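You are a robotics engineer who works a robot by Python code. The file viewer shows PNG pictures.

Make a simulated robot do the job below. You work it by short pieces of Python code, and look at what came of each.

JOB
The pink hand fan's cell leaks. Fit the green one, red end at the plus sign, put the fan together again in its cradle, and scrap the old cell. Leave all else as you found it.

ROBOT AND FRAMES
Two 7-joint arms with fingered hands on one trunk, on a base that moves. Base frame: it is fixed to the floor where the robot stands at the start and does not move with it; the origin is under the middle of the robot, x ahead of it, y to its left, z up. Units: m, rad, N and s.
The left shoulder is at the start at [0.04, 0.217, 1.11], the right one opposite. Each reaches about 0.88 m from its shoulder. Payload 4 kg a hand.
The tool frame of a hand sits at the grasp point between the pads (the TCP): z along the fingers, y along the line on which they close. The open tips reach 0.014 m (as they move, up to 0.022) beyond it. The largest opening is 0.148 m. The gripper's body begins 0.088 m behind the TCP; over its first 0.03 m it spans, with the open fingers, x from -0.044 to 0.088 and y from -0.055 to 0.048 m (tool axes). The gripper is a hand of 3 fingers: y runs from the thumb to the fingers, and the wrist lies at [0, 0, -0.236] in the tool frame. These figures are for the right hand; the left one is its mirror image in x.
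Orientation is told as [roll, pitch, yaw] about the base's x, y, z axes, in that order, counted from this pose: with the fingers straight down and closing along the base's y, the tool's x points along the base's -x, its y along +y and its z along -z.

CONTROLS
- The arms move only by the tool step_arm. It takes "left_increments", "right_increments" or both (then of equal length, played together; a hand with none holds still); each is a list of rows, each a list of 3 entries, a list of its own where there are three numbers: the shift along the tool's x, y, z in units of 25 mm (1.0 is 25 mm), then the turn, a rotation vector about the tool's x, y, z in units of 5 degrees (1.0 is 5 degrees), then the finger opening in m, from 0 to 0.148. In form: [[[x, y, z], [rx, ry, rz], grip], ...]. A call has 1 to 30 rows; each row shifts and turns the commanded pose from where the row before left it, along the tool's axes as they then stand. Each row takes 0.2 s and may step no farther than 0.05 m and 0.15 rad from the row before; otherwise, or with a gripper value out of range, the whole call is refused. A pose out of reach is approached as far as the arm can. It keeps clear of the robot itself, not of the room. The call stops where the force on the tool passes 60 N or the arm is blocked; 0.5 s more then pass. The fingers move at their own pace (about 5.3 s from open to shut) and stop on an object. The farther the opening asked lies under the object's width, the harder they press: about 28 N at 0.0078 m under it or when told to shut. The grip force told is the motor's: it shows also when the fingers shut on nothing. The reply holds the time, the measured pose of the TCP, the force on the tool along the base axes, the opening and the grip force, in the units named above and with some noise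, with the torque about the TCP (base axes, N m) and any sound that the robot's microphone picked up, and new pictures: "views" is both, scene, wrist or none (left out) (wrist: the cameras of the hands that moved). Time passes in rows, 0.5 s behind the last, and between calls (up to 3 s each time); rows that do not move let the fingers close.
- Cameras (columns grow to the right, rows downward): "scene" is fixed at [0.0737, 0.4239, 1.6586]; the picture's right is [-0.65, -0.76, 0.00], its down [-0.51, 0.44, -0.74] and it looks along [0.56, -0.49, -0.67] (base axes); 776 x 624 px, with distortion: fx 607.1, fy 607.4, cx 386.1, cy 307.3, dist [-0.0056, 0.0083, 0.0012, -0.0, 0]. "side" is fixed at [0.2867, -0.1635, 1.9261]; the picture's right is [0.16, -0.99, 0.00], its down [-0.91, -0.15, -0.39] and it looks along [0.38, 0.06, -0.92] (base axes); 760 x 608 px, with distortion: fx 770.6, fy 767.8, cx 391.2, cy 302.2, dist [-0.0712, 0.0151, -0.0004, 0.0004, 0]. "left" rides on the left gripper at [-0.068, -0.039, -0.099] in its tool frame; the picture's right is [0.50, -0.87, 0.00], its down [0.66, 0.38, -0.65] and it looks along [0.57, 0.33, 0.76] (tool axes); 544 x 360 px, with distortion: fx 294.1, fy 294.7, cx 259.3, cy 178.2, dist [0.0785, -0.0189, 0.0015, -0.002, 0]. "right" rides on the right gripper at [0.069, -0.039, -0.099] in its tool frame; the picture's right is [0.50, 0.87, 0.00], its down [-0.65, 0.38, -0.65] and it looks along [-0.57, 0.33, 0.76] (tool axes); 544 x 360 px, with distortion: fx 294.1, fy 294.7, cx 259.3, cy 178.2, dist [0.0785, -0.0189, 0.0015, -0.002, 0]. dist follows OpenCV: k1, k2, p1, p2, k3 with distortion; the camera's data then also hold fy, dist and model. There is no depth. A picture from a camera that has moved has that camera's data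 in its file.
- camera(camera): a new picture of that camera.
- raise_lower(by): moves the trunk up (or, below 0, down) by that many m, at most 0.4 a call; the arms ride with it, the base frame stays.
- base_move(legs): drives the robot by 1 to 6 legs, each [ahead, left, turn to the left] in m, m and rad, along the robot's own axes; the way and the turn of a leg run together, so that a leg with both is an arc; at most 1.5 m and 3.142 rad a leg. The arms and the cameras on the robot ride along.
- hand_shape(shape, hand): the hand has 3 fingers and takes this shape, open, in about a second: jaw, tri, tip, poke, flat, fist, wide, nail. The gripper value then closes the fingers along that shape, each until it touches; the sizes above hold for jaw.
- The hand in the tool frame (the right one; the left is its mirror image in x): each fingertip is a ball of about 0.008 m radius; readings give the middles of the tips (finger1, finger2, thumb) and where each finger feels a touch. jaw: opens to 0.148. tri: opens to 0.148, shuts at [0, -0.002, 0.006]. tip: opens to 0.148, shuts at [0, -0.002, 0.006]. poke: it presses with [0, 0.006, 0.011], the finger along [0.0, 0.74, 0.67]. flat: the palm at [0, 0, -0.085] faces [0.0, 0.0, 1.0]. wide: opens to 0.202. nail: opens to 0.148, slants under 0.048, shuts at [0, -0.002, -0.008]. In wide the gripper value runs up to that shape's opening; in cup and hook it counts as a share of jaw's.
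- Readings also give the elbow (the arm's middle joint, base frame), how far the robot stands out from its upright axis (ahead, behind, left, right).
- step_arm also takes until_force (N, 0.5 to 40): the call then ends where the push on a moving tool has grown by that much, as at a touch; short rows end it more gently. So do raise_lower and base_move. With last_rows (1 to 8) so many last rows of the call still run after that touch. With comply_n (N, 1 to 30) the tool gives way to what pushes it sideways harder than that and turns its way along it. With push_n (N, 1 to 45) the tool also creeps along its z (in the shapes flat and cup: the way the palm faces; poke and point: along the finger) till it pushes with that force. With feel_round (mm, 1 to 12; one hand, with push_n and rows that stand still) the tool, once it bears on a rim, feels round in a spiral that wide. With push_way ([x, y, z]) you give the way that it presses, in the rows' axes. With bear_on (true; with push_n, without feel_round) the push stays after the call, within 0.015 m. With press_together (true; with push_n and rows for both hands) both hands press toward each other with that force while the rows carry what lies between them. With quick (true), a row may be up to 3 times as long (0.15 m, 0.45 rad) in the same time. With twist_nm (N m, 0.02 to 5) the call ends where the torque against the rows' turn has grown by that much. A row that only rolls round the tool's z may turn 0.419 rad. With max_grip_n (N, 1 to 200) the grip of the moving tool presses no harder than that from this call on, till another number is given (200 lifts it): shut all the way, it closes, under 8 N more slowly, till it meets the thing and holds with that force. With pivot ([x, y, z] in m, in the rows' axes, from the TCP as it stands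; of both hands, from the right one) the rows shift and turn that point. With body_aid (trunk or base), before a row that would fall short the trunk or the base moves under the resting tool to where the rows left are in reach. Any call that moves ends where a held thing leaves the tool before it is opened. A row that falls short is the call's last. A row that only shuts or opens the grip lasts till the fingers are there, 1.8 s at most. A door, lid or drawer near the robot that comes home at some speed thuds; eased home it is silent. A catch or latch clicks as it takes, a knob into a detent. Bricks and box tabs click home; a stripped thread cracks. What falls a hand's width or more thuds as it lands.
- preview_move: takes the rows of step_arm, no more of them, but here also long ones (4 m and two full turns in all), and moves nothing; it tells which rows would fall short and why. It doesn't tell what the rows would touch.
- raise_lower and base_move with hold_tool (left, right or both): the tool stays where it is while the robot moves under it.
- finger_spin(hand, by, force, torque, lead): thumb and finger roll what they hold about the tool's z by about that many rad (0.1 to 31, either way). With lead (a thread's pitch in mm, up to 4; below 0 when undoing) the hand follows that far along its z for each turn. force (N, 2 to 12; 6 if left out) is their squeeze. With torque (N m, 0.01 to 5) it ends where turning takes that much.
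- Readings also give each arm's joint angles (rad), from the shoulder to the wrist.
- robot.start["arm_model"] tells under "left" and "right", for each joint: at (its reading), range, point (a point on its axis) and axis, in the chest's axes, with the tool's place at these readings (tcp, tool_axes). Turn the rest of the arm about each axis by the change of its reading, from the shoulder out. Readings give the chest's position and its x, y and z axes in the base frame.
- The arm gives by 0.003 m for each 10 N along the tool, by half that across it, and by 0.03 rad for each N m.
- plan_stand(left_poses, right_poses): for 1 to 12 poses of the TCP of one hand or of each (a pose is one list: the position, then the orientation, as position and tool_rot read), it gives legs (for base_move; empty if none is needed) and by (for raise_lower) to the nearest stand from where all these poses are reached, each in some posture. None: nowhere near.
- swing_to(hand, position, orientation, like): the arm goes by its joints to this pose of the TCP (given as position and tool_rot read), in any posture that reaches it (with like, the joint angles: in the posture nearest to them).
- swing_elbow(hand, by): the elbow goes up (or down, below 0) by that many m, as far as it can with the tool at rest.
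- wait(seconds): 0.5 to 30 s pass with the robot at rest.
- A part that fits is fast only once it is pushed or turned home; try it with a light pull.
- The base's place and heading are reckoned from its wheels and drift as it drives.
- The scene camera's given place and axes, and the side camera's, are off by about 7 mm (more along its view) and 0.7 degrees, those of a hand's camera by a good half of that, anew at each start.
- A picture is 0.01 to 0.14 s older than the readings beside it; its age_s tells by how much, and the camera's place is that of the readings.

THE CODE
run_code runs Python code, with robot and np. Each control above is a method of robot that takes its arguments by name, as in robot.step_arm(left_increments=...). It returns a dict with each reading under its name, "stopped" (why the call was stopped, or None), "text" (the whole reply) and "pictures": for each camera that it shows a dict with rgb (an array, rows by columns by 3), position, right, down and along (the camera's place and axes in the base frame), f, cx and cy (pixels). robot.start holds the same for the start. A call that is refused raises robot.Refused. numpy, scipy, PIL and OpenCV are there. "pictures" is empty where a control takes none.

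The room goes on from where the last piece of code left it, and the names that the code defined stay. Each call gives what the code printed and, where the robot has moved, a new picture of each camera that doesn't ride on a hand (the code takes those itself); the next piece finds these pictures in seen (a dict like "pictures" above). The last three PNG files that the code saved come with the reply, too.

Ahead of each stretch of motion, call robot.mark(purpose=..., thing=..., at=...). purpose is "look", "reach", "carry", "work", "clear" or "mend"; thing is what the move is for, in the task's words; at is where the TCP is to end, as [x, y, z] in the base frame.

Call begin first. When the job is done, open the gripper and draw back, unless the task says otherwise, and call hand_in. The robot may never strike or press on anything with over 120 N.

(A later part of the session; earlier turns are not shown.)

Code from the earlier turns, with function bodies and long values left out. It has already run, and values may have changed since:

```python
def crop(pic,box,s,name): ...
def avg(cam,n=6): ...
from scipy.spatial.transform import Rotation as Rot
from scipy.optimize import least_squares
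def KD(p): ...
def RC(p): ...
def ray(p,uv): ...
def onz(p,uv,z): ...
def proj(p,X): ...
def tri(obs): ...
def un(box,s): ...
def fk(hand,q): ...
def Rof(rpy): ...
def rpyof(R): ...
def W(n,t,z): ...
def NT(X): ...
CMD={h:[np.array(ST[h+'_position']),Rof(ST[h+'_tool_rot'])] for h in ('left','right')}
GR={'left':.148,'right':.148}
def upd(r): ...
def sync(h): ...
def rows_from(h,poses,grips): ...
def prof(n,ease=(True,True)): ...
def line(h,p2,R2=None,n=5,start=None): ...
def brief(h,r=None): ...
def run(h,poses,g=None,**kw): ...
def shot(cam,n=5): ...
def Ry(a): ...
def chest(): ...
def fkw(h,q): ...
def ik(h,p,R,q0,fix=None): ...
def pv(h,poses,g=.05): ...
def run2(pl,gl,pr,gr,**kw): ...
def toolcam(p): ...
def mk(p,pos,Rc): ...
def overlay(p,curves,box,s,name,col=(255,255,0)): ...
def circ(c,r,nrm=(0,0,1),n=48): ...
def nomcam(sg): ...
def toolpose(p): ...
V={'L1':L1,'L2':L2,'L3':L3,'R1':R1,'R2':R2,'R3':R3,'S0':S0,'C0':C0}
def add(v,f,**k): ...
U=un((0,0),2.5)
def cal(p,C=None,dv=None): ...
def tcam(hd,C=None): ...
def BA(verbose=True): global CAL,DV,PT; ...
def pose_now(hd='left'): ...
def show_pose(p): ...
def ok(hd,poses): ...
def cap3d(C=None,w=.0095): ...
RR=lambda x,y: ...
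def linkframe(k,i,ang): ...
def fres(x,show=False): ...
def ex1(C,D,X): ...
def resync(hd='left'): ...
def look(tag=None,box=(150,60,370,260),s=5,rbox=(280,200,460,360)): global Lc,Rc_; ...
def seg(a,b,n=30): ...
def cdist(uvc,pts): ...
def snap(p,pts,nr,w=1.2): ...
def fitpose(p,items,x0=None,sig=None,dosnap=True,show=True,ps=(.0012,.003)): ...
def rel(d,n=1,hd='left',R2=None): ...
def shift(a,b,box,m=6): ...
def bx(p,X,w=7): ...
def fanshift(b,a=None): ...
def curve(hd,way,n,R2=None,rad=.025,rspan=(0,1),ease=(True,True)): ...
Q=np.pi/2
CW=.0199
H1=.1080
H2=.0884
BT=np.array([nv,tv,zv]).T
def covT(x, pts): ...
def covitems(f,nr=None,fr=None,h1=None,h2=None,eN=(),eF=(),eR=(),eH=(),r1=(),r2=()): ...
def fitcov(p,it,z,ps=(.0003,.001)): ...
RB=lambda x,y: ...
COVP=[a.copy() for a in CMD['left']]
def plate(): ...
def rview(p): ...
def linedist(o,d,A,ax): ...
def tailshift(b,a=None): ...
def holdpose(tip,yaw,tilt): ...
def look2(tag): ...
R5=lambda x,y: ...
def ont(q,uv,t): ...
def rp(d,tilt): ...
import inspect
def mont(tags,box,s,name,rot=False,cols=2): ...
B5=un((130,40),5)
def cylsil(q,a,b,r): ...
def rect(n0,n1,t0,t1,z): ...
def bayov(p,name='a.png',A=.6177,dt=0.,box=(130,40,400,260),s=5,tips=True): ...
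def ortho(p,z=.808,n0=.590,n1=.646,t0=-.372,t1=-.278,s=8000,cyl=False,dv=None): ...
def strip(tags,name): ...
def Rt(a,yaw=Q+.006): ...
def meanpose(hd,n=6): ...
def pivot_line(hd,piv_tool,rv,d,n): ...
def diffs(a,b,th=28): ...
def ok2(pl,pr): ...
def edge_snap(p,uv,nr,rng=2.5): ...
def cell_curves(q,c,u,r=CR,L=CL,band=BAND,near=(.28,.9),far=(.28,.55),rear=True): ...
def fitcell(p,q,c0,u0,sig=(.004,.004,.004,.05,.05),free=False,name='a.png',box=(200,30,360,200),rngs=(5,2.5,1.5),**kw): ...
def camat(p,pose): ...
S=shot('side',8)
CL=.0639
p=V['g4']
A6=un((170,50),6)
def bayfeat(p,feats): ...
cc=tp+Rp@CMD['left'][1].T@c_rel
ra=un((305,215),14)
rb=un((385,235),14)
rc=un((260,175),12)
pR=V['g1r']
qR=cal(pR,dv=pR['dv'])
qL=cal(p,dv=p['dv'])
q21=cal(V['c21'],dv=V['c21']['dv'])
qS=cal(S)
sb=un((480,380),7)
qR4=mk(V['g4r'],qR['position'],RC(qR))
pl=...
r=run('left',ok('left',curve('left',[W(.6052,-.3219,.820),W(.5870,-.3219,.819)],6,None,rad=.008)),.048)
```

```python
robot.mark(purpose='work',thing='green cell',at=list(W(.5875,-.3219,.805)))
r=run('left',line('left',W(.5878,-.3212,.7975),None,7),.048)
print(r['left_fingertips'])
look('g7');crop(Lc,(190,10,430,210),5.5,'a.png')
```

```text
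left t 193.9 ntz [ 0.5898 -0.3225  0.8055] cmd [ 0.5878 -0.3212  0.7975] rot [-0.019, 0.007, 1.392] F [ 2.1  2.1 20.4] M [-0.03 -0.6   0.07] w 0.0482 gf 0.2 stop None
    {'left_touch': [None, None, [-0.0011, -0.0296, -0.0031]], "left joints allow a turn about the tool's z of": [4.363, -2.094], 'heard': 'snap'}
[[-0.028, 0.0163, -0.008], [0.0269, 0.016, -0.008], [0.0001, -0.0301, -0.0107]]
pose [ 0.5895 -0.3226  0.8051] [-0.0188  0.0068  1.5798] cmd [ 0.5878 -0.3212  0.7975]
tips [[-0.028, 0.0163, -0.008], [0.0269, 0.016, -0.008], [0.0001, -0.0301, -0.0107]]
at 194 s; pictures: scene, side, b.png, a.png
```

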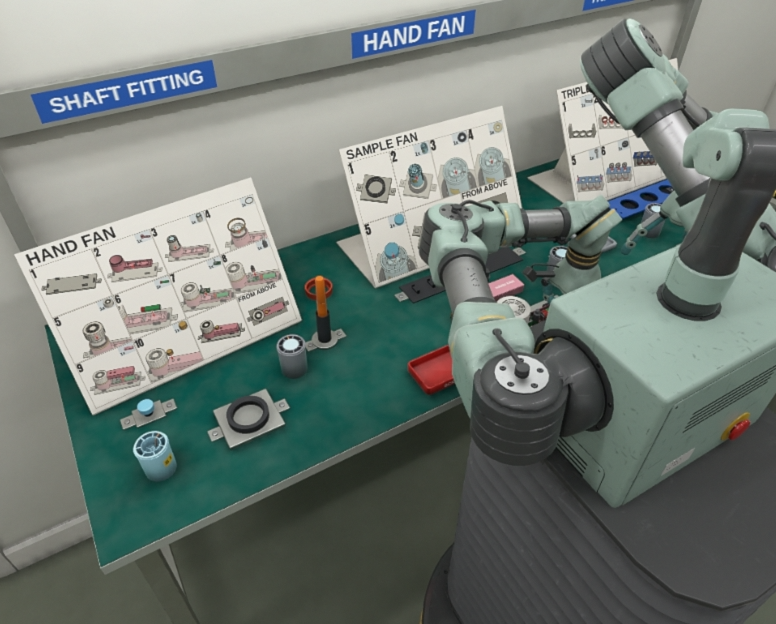

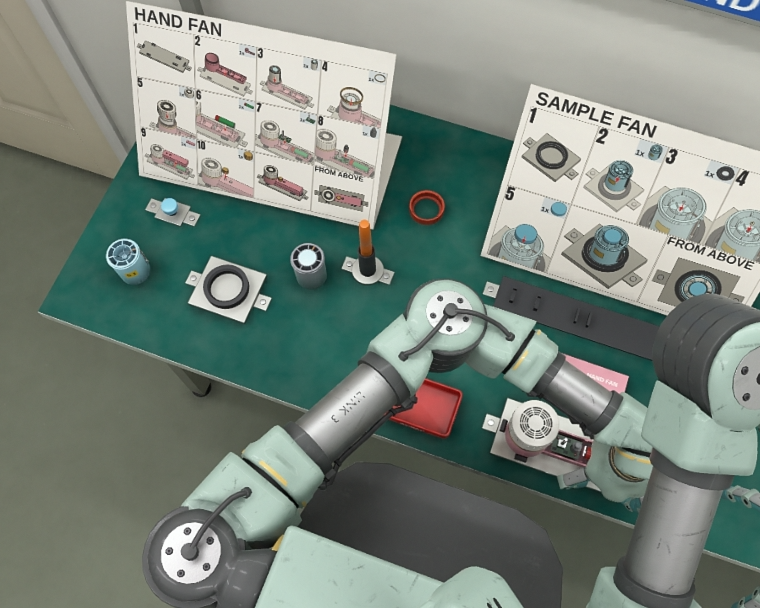

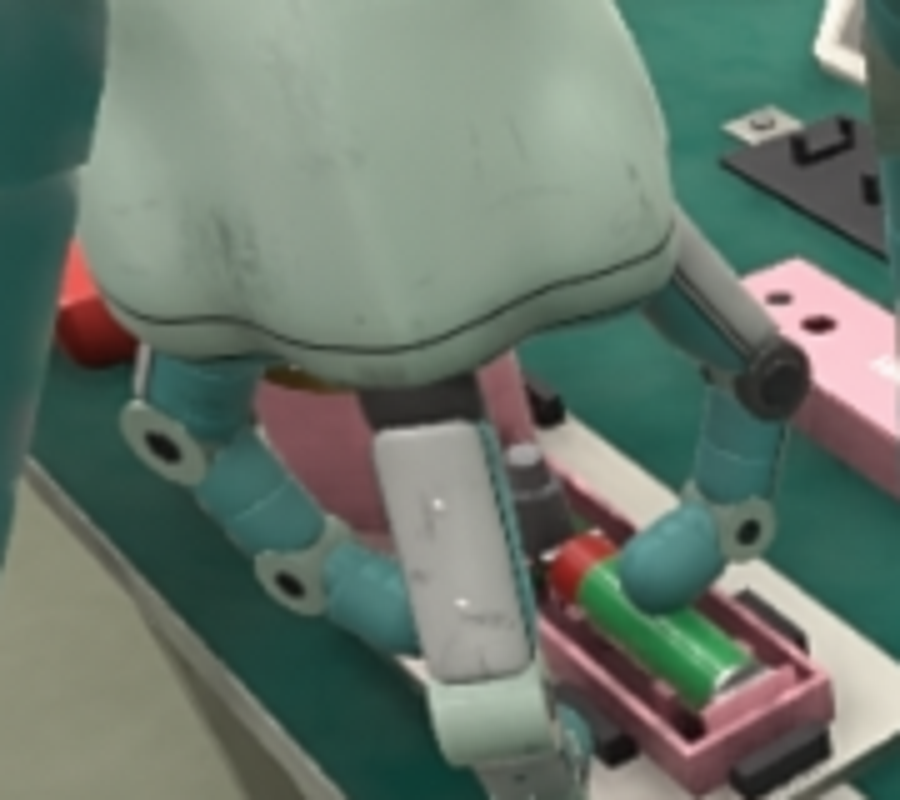

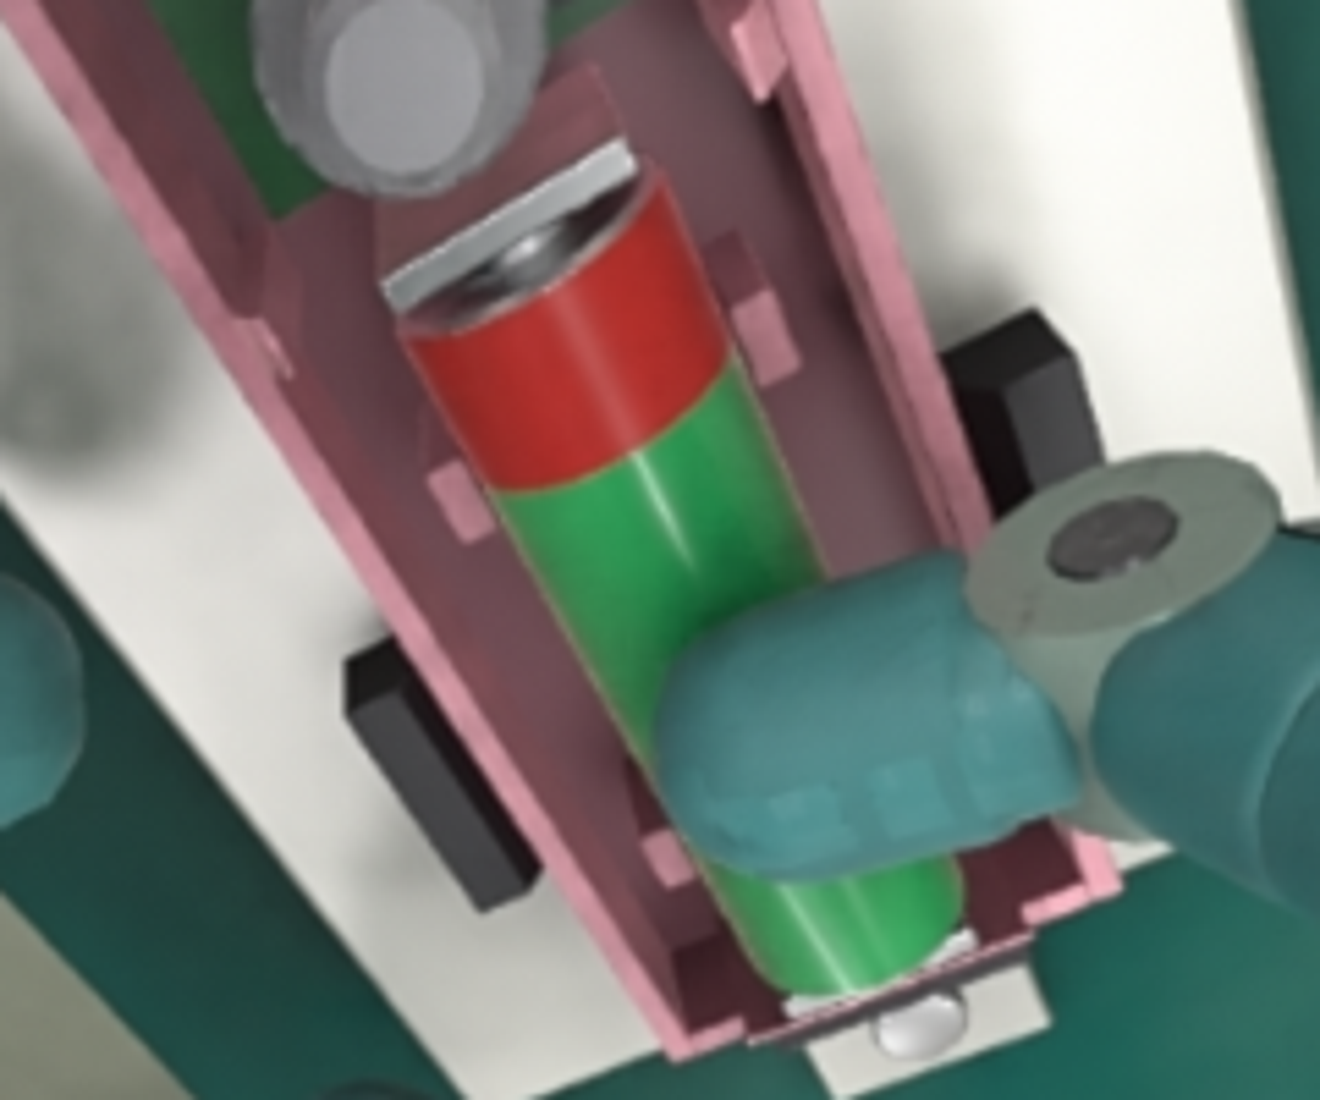

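```python
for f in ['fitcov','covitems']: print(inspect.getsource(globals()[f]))
print(NT(COVP) if np.shape(COVP)==(3,) else COVP)
robot.mark(purpose='clear',thing='green cell',at=list(W(.595,-.324,.85)))
r=run('left',ok('left',curve('left',[W(.5878,-.3212,.825),W(.595,-.324,.850)],5,None,rad=.015)),.048)
look('g8');
robot.mark(purpose='reach',thing="the fan's cover",at=list(W(.7217,-.261,.796)))
r=upd(robot.hand_shape(shape='jaw',hand='left'));GR['left']=.148
r=run('left',ok('left',curve('left',[W(.62,-.325,.862),W(.70,-.32,.862),W(.7217,-.261,.832)],14,None,rad=.04)),.070)
look('k1');crop(Lc,(0,0,544,360),2.5,'a.png');crop(V['g8'],(200,0,420,190),5.5,'c.png')
```

```text
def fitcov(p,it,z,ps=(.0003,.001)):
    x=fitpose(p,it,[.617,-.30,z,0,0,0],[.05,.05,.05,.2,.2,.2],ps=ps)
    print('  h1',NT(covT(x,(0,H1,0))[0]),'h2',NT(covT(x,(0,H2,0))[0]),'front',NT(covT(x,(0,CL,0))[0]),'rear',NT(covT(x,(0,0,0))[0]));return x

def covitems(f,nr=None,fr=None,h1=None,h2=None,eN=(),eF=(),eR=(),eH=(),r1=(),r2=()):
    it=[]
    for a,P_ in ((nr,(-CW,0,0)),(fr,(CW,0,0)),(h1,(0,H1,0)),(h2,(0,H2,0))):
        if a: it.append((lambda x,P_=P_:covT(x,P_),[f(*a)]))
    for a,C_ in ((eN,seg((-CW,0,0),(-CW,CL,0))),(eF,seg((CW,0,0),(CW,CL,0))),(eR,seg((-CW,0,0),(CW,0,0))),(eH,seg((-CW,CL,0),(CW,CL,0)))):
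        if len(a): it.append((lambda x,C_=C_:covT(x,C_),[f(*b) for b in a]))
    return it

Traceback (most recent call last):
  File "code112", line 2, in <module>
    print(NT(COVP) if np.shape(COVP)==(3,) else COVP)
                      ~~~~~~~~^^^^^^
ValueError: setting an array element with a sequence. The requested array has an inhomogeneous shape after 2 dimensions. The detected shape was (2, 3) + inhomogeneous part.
at 194 s; pictures: none, as the robot has not moved
```

```python
CELL_L=.0639
exec(inspect.getsource(fitcell).replace('CL+','CELL_L+').replace('CR,CL,','CR,CELL_L,'))
CL=.1242;print(CW,H1,H2)
robot.mark(purpose='clear',thing='green cell',at=list(W(.595,-.324,.85)))
r=run('left',ok('left',curve('left',[W(.5878,-.3212,.825),W(.595,-.324,.850)],5,None,rad=.015)),.048)
look('g8');
robot.mark(purpose='reach',thing="the fan's cover",at=list(W(.7217,-.261,.796)))
r=upd(robot.hand_shape(shape='jaw',hand='left'));GR['left']=.148
r=run('left',ok('left',curve('left',[W(.62,-.325,.862),W(.70,-.32,.862),W(.7217,-.261,.832)],14,None,rad=.04)),.070)
look('k1');crop(Lc,(0,0,544,360),2.5,'a.png');crop(V['g8'],(200,0,420,190),5.5,'c.png')
```

```text
0.0199 0.108 0.0884
left t 195.5 ntz [ 0.5946 -0.325   0.8514] cmd [ 0.595 -0.324  0.85 ] rot [0.002, 0.001, 1.388] F [ 0.2 -0.4  0.4] M [-0.01 -0.    0.  ] w 0.0486 gf 0.1 stop None
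    {"left joints allow a turn about the tool's z of": [4.363, -2.094]}
pose [ 0.5932 -0.3243  0.8504] [0.001  0.0018 1.5784] cmd [ 0.595 -0.324  0.85 ]
tips [[-0.028, 0.0163, -0.008], [0.0269, 0.016, -0.008], [0.0001, -0.032, -0.0081]]
left t 199.6 ntz [ 0.7215 -0.2622  0.8313] cmd [ 0.7217 -0.261   0.832 ] rot [0.002, 0.001, 1.388] F [ 0.3  0.2 -0.2] M [0. 0. 0.] w 0.0694 gf 0.0 stop None
    {"left joints allow a turn about the tool's z of": [3.84, -2.443]}
pose [ 0.7208 -0.2619  0.8306] [0.002  0.0011 1.5775] cmd [ 0.7217 -0.261   0.832 ]
tips [[-0.0371, 0.021, 0.0065], [0.0375, 0.0217, 0.0062], [0.0, -0.0423, 0.0066]]
at 200 s; pictures: scene, side, b.png, a.png, c.png
```

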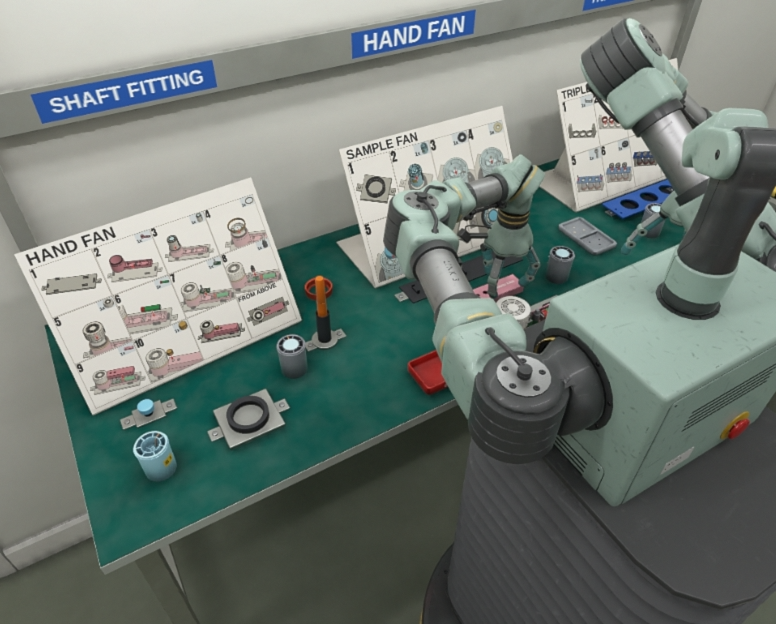

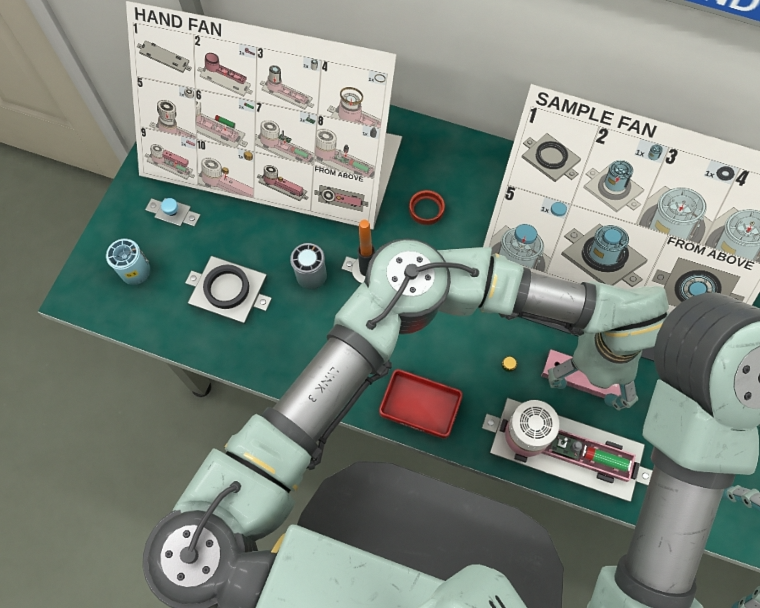

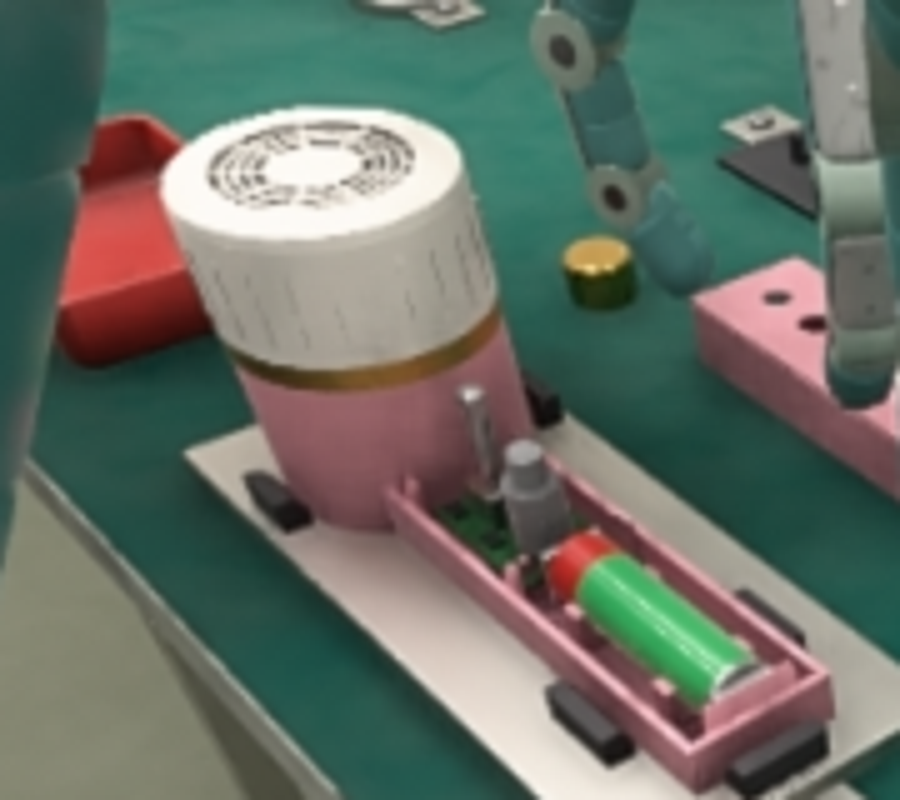

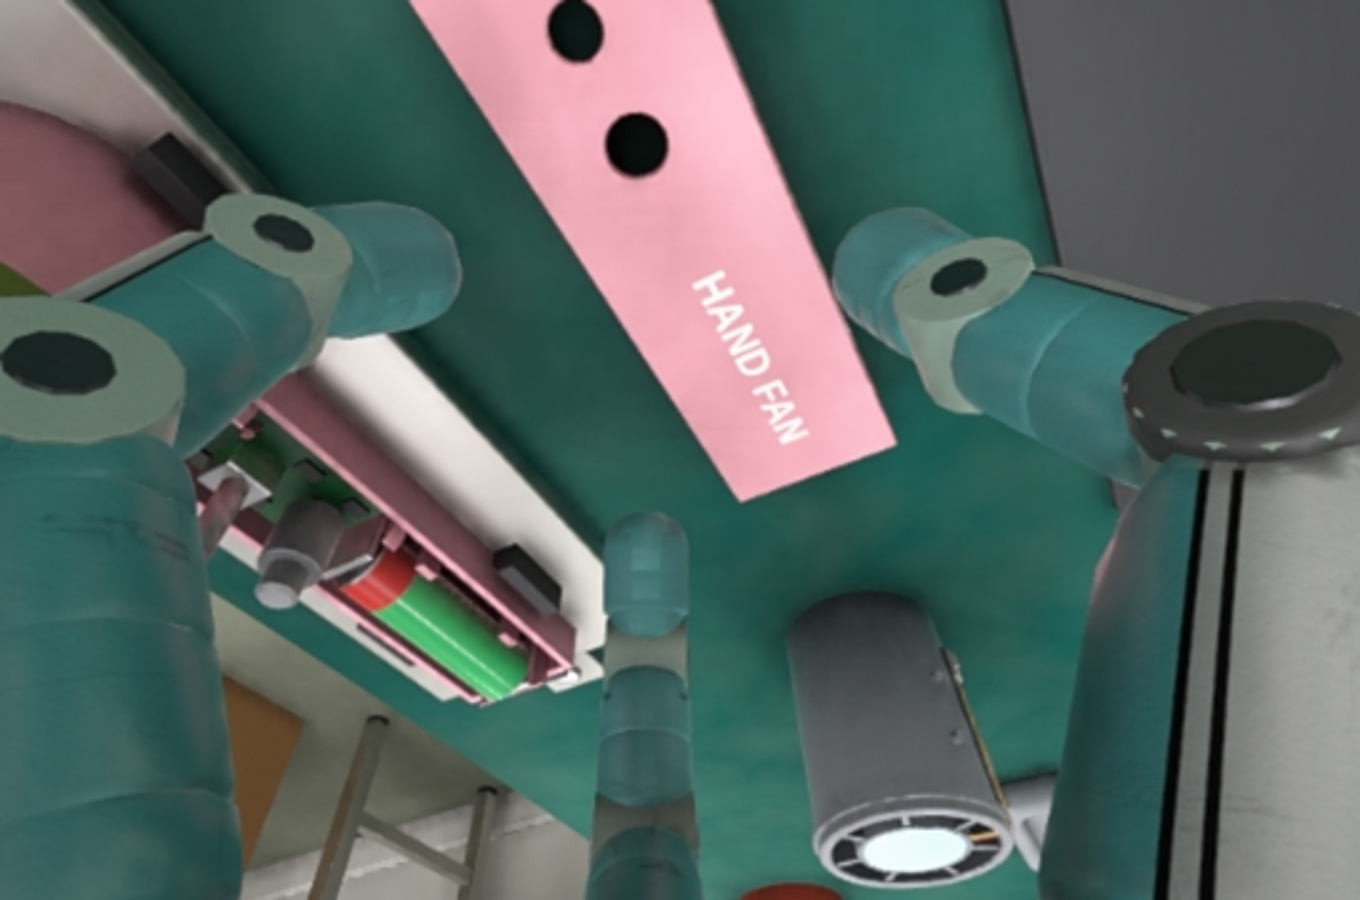

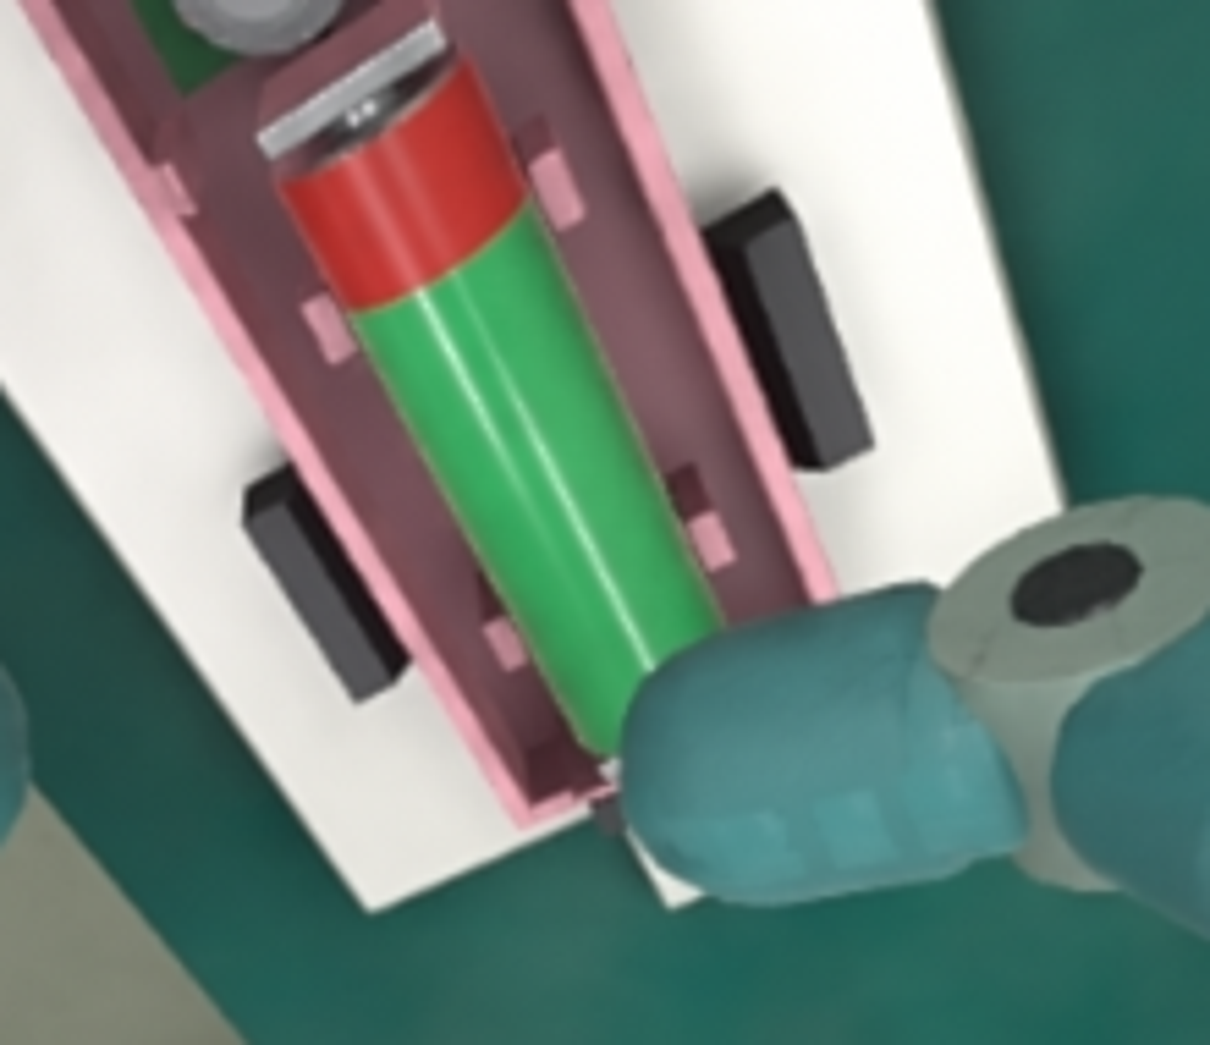

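```python
def fitcov2(p,q,it,x0,sig=(.05,.05,.05,.2,.2,.2),name='a.png',box=(150,0,420,280)):
    def f(x):
        e=[]
        for c_,pts in its:
            uv=proj(q,c_(x));e.append((uv[0]-pts[0]) if len(uv)==1 else cdist(uv,pts)[0])
        return np.r_[np.concatenate(e)/.35,(x-x0)/np.array(sig)]
    its=[[c_,np.array(pts,float)] for c_,pts in it];x0=np.array(x0,float)
    so=least_squares(f,x0,x_scale=.001,loss='soft_l1',f_scale=2)
    for i_ in its:
        uv=proj(q,i_[0](so.x))
        if len(uv)>1:
            a,st=edge_snap(p,i_[1],cdist(uv,i_[1])[1],2);i_[1]=np.where(st[:,None]>12,a,i_[1])
    so=least_squares(f,so.x,x_scale=.001,loss='soft_l1',f_scale=2);x=so.x
    print('x',x,'res',(so.fun[:-6]*.35).round(1),'+-',np.sqrt(np.diag(np.linalg.inv(so.jac.T@so.jac))))
    print('  h1',NT(covT(x,(0,H1,0))[0]),'h2',NT(covT(x,(0,H2,0))[0]),'front',NT(covT(x,(0,CL,0))[0]),'rear',NT(covT(x,(0,0,0))[0]))
    ol=np.vstack([seg((-CW,0,0),(CW,0,0)),seg((CW,0,0),(CW,CL,0)),seg((CW,CL,0),(-CW,CL,0)),seg((-CW,CL,0),(-CW,0,0))])
    overlay(q,[covT(x,ol),covT(x,circ((0,H1,0),.0045)),covT(x,circ((0,H2,0),.0052))],box,4.5,name)
    return x
p=V['k1'];q=camat(p,CMD['left'])
xc=fitcov2(p,q,covitems(U,(742,503),(897,445),(576,31),(637,145),[(425,22),(540,197),(660,378)],[(720,20),(770,140),(820,260)]),[.731,-.261,.7972,0,0,0],sig=(.05,.05,.001,.01,.01,.2))
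```

```text
x [ 0.7348 -0.2597  0.7993  0.0013  0.0069 -0.0085] res [-0.3  0.   0.4 -0.2 -0.2 -0.3  0.2  0.5 -0.2 -0.1 -0.4 -0.1  0.4  0.3] +- [0.0001 0.0001 0.0003 0.0042 0.0075 0.0018]
  h1 [ 0.7352 -0.2139  0.7994] h2 [ 0.735  -0.2335  0.7994] front [ 0.7354 -0.1977  0.7994] rear [ 0.7343 -0.3218  0.7993]
at 200 s; pictures: a.png
```

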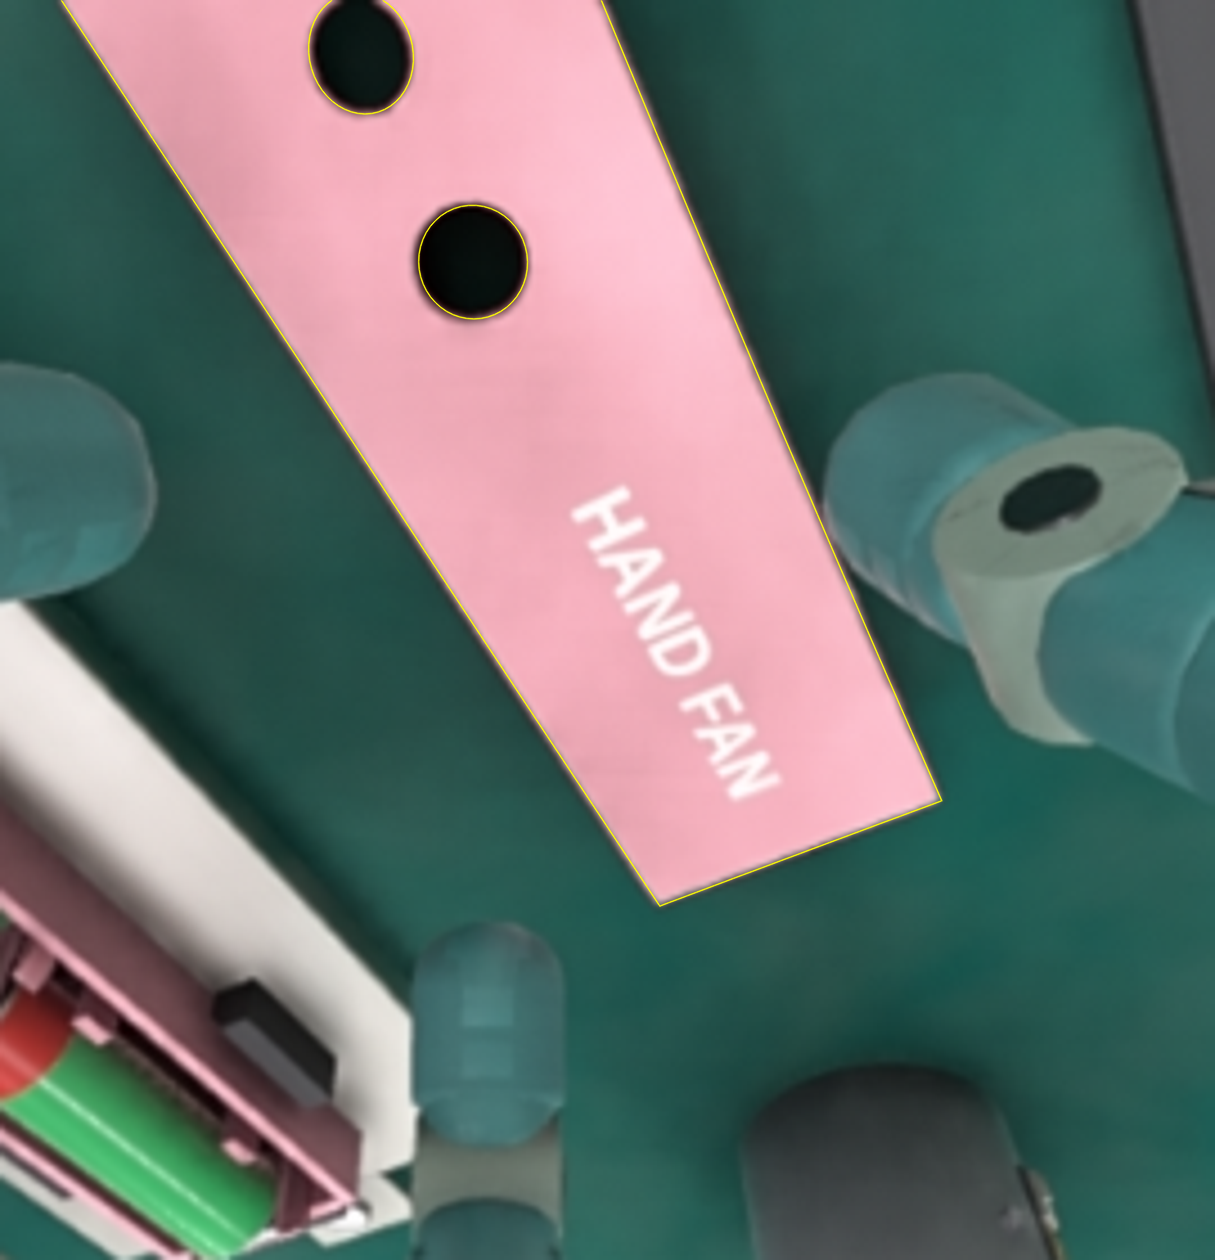

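```python
r=run('left',line('left',W(.7255,-.2597,.7978),Ry(Q-.0085),5),.066)
r=run('left',[tuple(CMD['left'])]*2,.045,max_grip_n=8)
print(r['left_fingertips'])
if 0.046<r['left_grip_width']<.056 and r['left_grasp_force']>5:
    robot.mark(purpose='carry',thing="the fan's cover",at=list(W(.608,-.300,.821)))
    r=run('left',line('left',W(.7255,-.262,.815),None,4),.045)
    print(r['left_fingertips'])
look('k2');crop(Lc,(0,0,544,360),2.5,'a.png')
```

```text
left t 201.1 ntz [ 0.7244 -0.2609  0.7973] cmd [ 0.7255 -0.2597  0.7978] rot [0.006, 0.002, 1.37] F [ 0.2 -0.5  0.4] M [0.02 0.   0.02] w 0.0664 gf 0.0 stop None
    {"left joints allow a turn about the tool's z of": [3.84, -2.443]}
left t 202.4 ntz [ 0.7246 -0.2608  0.7974] cmd [ 0.7255 -0.2597  0.7978] rot [0.004, 0.002, 1.37] F [-0.5 -0.1 -0.1] M [-0.    0.01 -0.01] w 0.0519 gf 7.9 stop None
    {'left_mean force': [0.1, 0.2, -0.1], 'left_touch': [[-0.0228, 0.0099, 0.0038], [0.024, 0.0105, 0.0034], [0.0008, -0.0298, 0.0061]], 'right_mean force': [0.21, 0.2, 0.05], "left joints allow a turn about the tool's z of": [3.84, -2.443]}
[[-0.0228, 0.0157, 0.0033], [0.0234, 0.0164, 0.0038], [0.0006, -0.0349, 0.0058]]
left t 203.8 ntz [ 0.7245 -0.2628  0.8148] cmd [ 0.7255 -0.262   0.815 ] rot [0.004, 0.002, 1.37] F [ 0.1  0.8 -0.7] M [ 0.04 -0.03  0.01] w 0.0521 gf 8.1 stop None
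    {'left_touch': [[-0.0228, 0.0106, 0.0037], [0.023, 0.0105, 0.0039], [-0.0006, -0.0287, 0.0046]], "left joints allow a turn about the tool's z of": [3.84, -2.443]}
[[-0.0233, 0.0167, 0.0034], [0.0223, 0.0168, 0.004], [0.0006, -0.0349, 0.0058]]
pose [ 0.7242 -0.2632  0.8142] [ 0.0046 -0.0023  1.5611] cmd [ 0.7255 -0.262   0.815 ]
tips [[-0.0233, 0.0167, 0.0034], [0.0223, 0.0168, 0.004], [0.0006, -0.0349, 0.0058]]
at 204 s; pictures: scene, side, b.png, a.png
```

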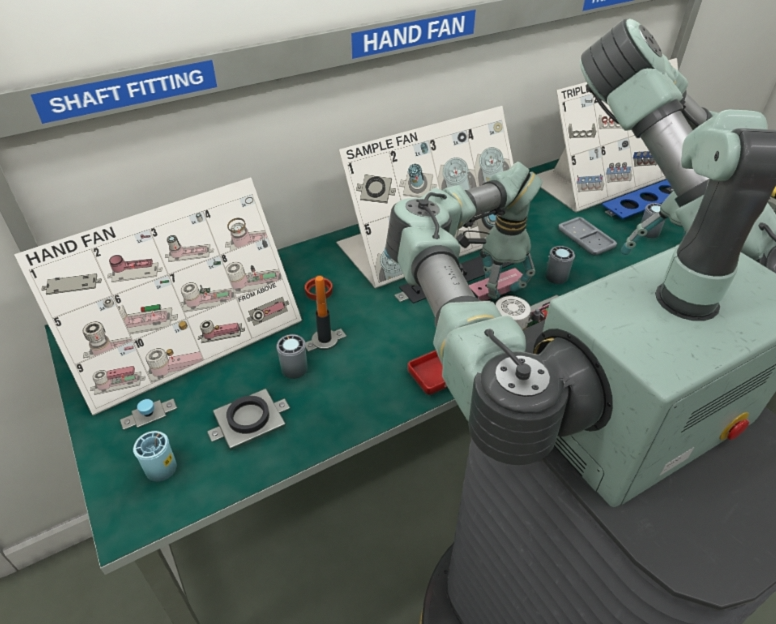

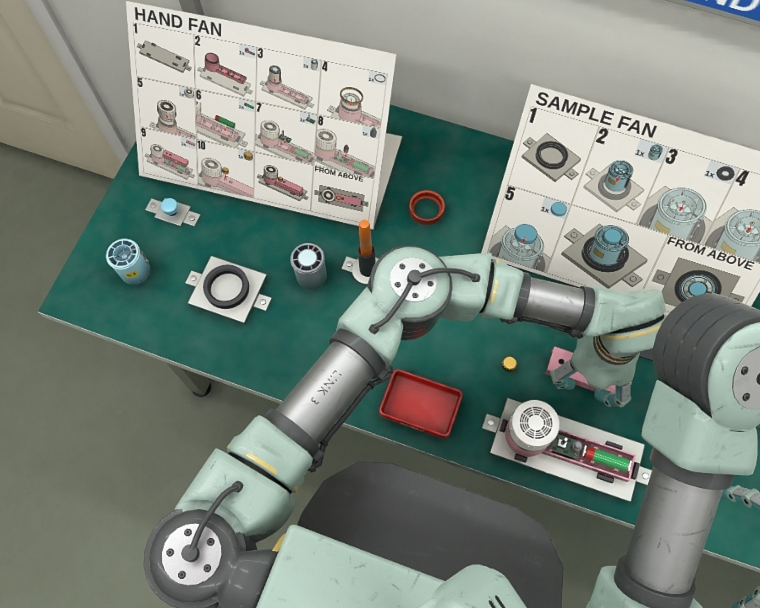

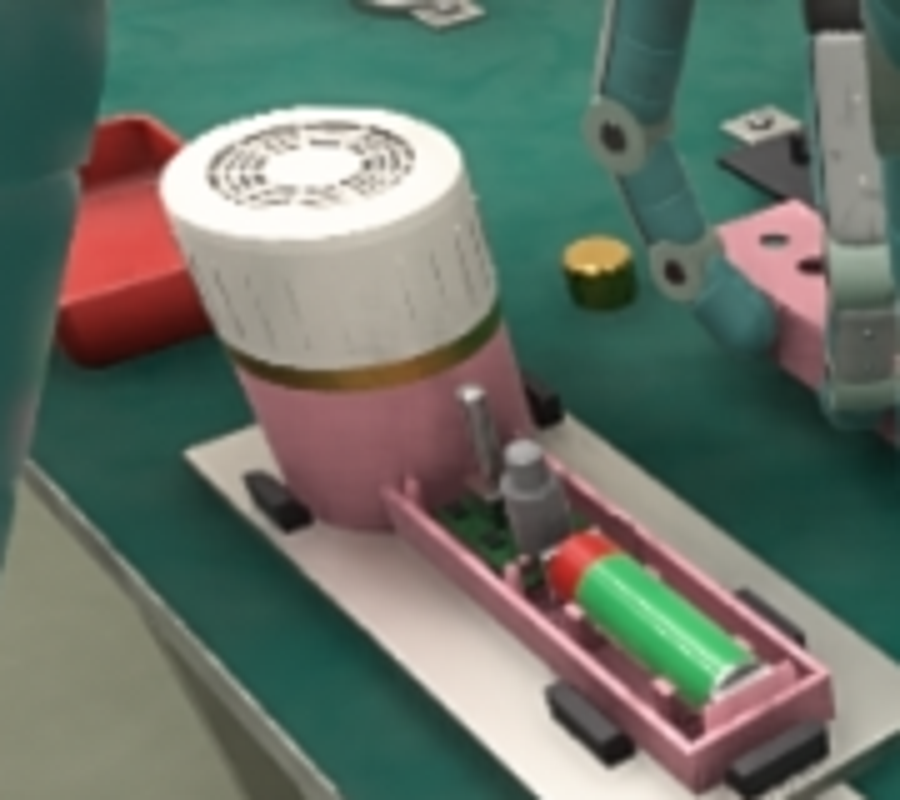

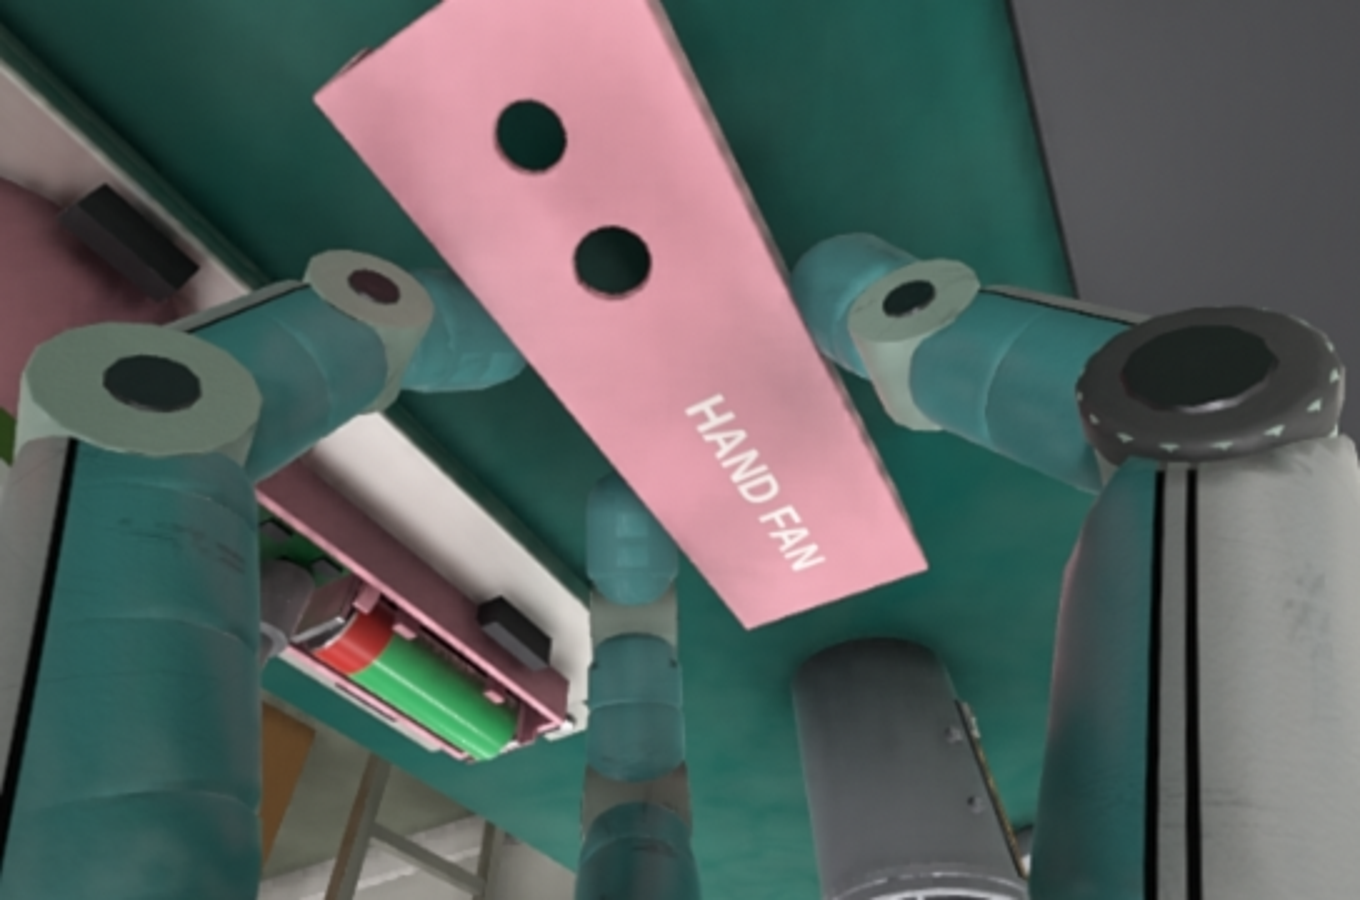

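```python
p=V['k2'];q=camat(p,CMD['left'])
it=covitems(U,(748,631),(928,568),(531,136),(612,262),[(340,131),(400,205),(550,388),(590,437),(710,584)],[(660,20),(720,150),(770,255),(890,495)],[(790,616),(890,581)],[(385,45),(420,18)])
it.append((lambda x:covT(x,(-CW,CL,0)),[U(313,97)]))
xc=fitcov2(p,q,it,[.735,-.262,.817,0,0,0],box=(110,0,400,270))
def cov_in_hand(x,pose):
    Rw=BT@Rot.from_rotvec(x[3:6]).as_matrix();cw=BT@x[:3];t,R=pose
    return R.T@(cw-t),R.T@Rw
CH=cov_in_hand(xc,CMD['left']);print(CH)
# earlier: seated/unlatched cover in hand frame for reference
crop(V['L11'],(0,0,544,360),2.5,'b.png');crop(V['L17'],(0,0,544,360),2.5,'c.png')
```

```text
x [ 0.7341 -0.2629  0.8166 -0.0049  0.0317 -0.0055] res [-0.2 -0.   0.1  0.  -0.5 -0.   0.   0.2 -0.3 -0.2 -0.1 -0.1 -0.   0.1 -0.1 -0.3  0.  -0.4  0.3 -0.  -0.3 -0.4  0. ] +- [0.0001 0.     0.0001 0.0023 0.0059 0.0012]
  h1 [ 0.7344 -0.217   0.8164] h2 [ 0.7343 -0.2366  0.8165] front [ 0.7345 -0.2008  0.8163] rear [ 0.7338 -0.325   0.8169]
(array([ 0.0008, -0.0087, -0.0016]), array([[-0.003 , -1.    , -0.0051],
       [-0.9995,  0.0031, -0.0316],
       [ 0.0317,  0.005 , -0.9995]]))
at 204 s; pictures: a.png, b.png, c.png
```

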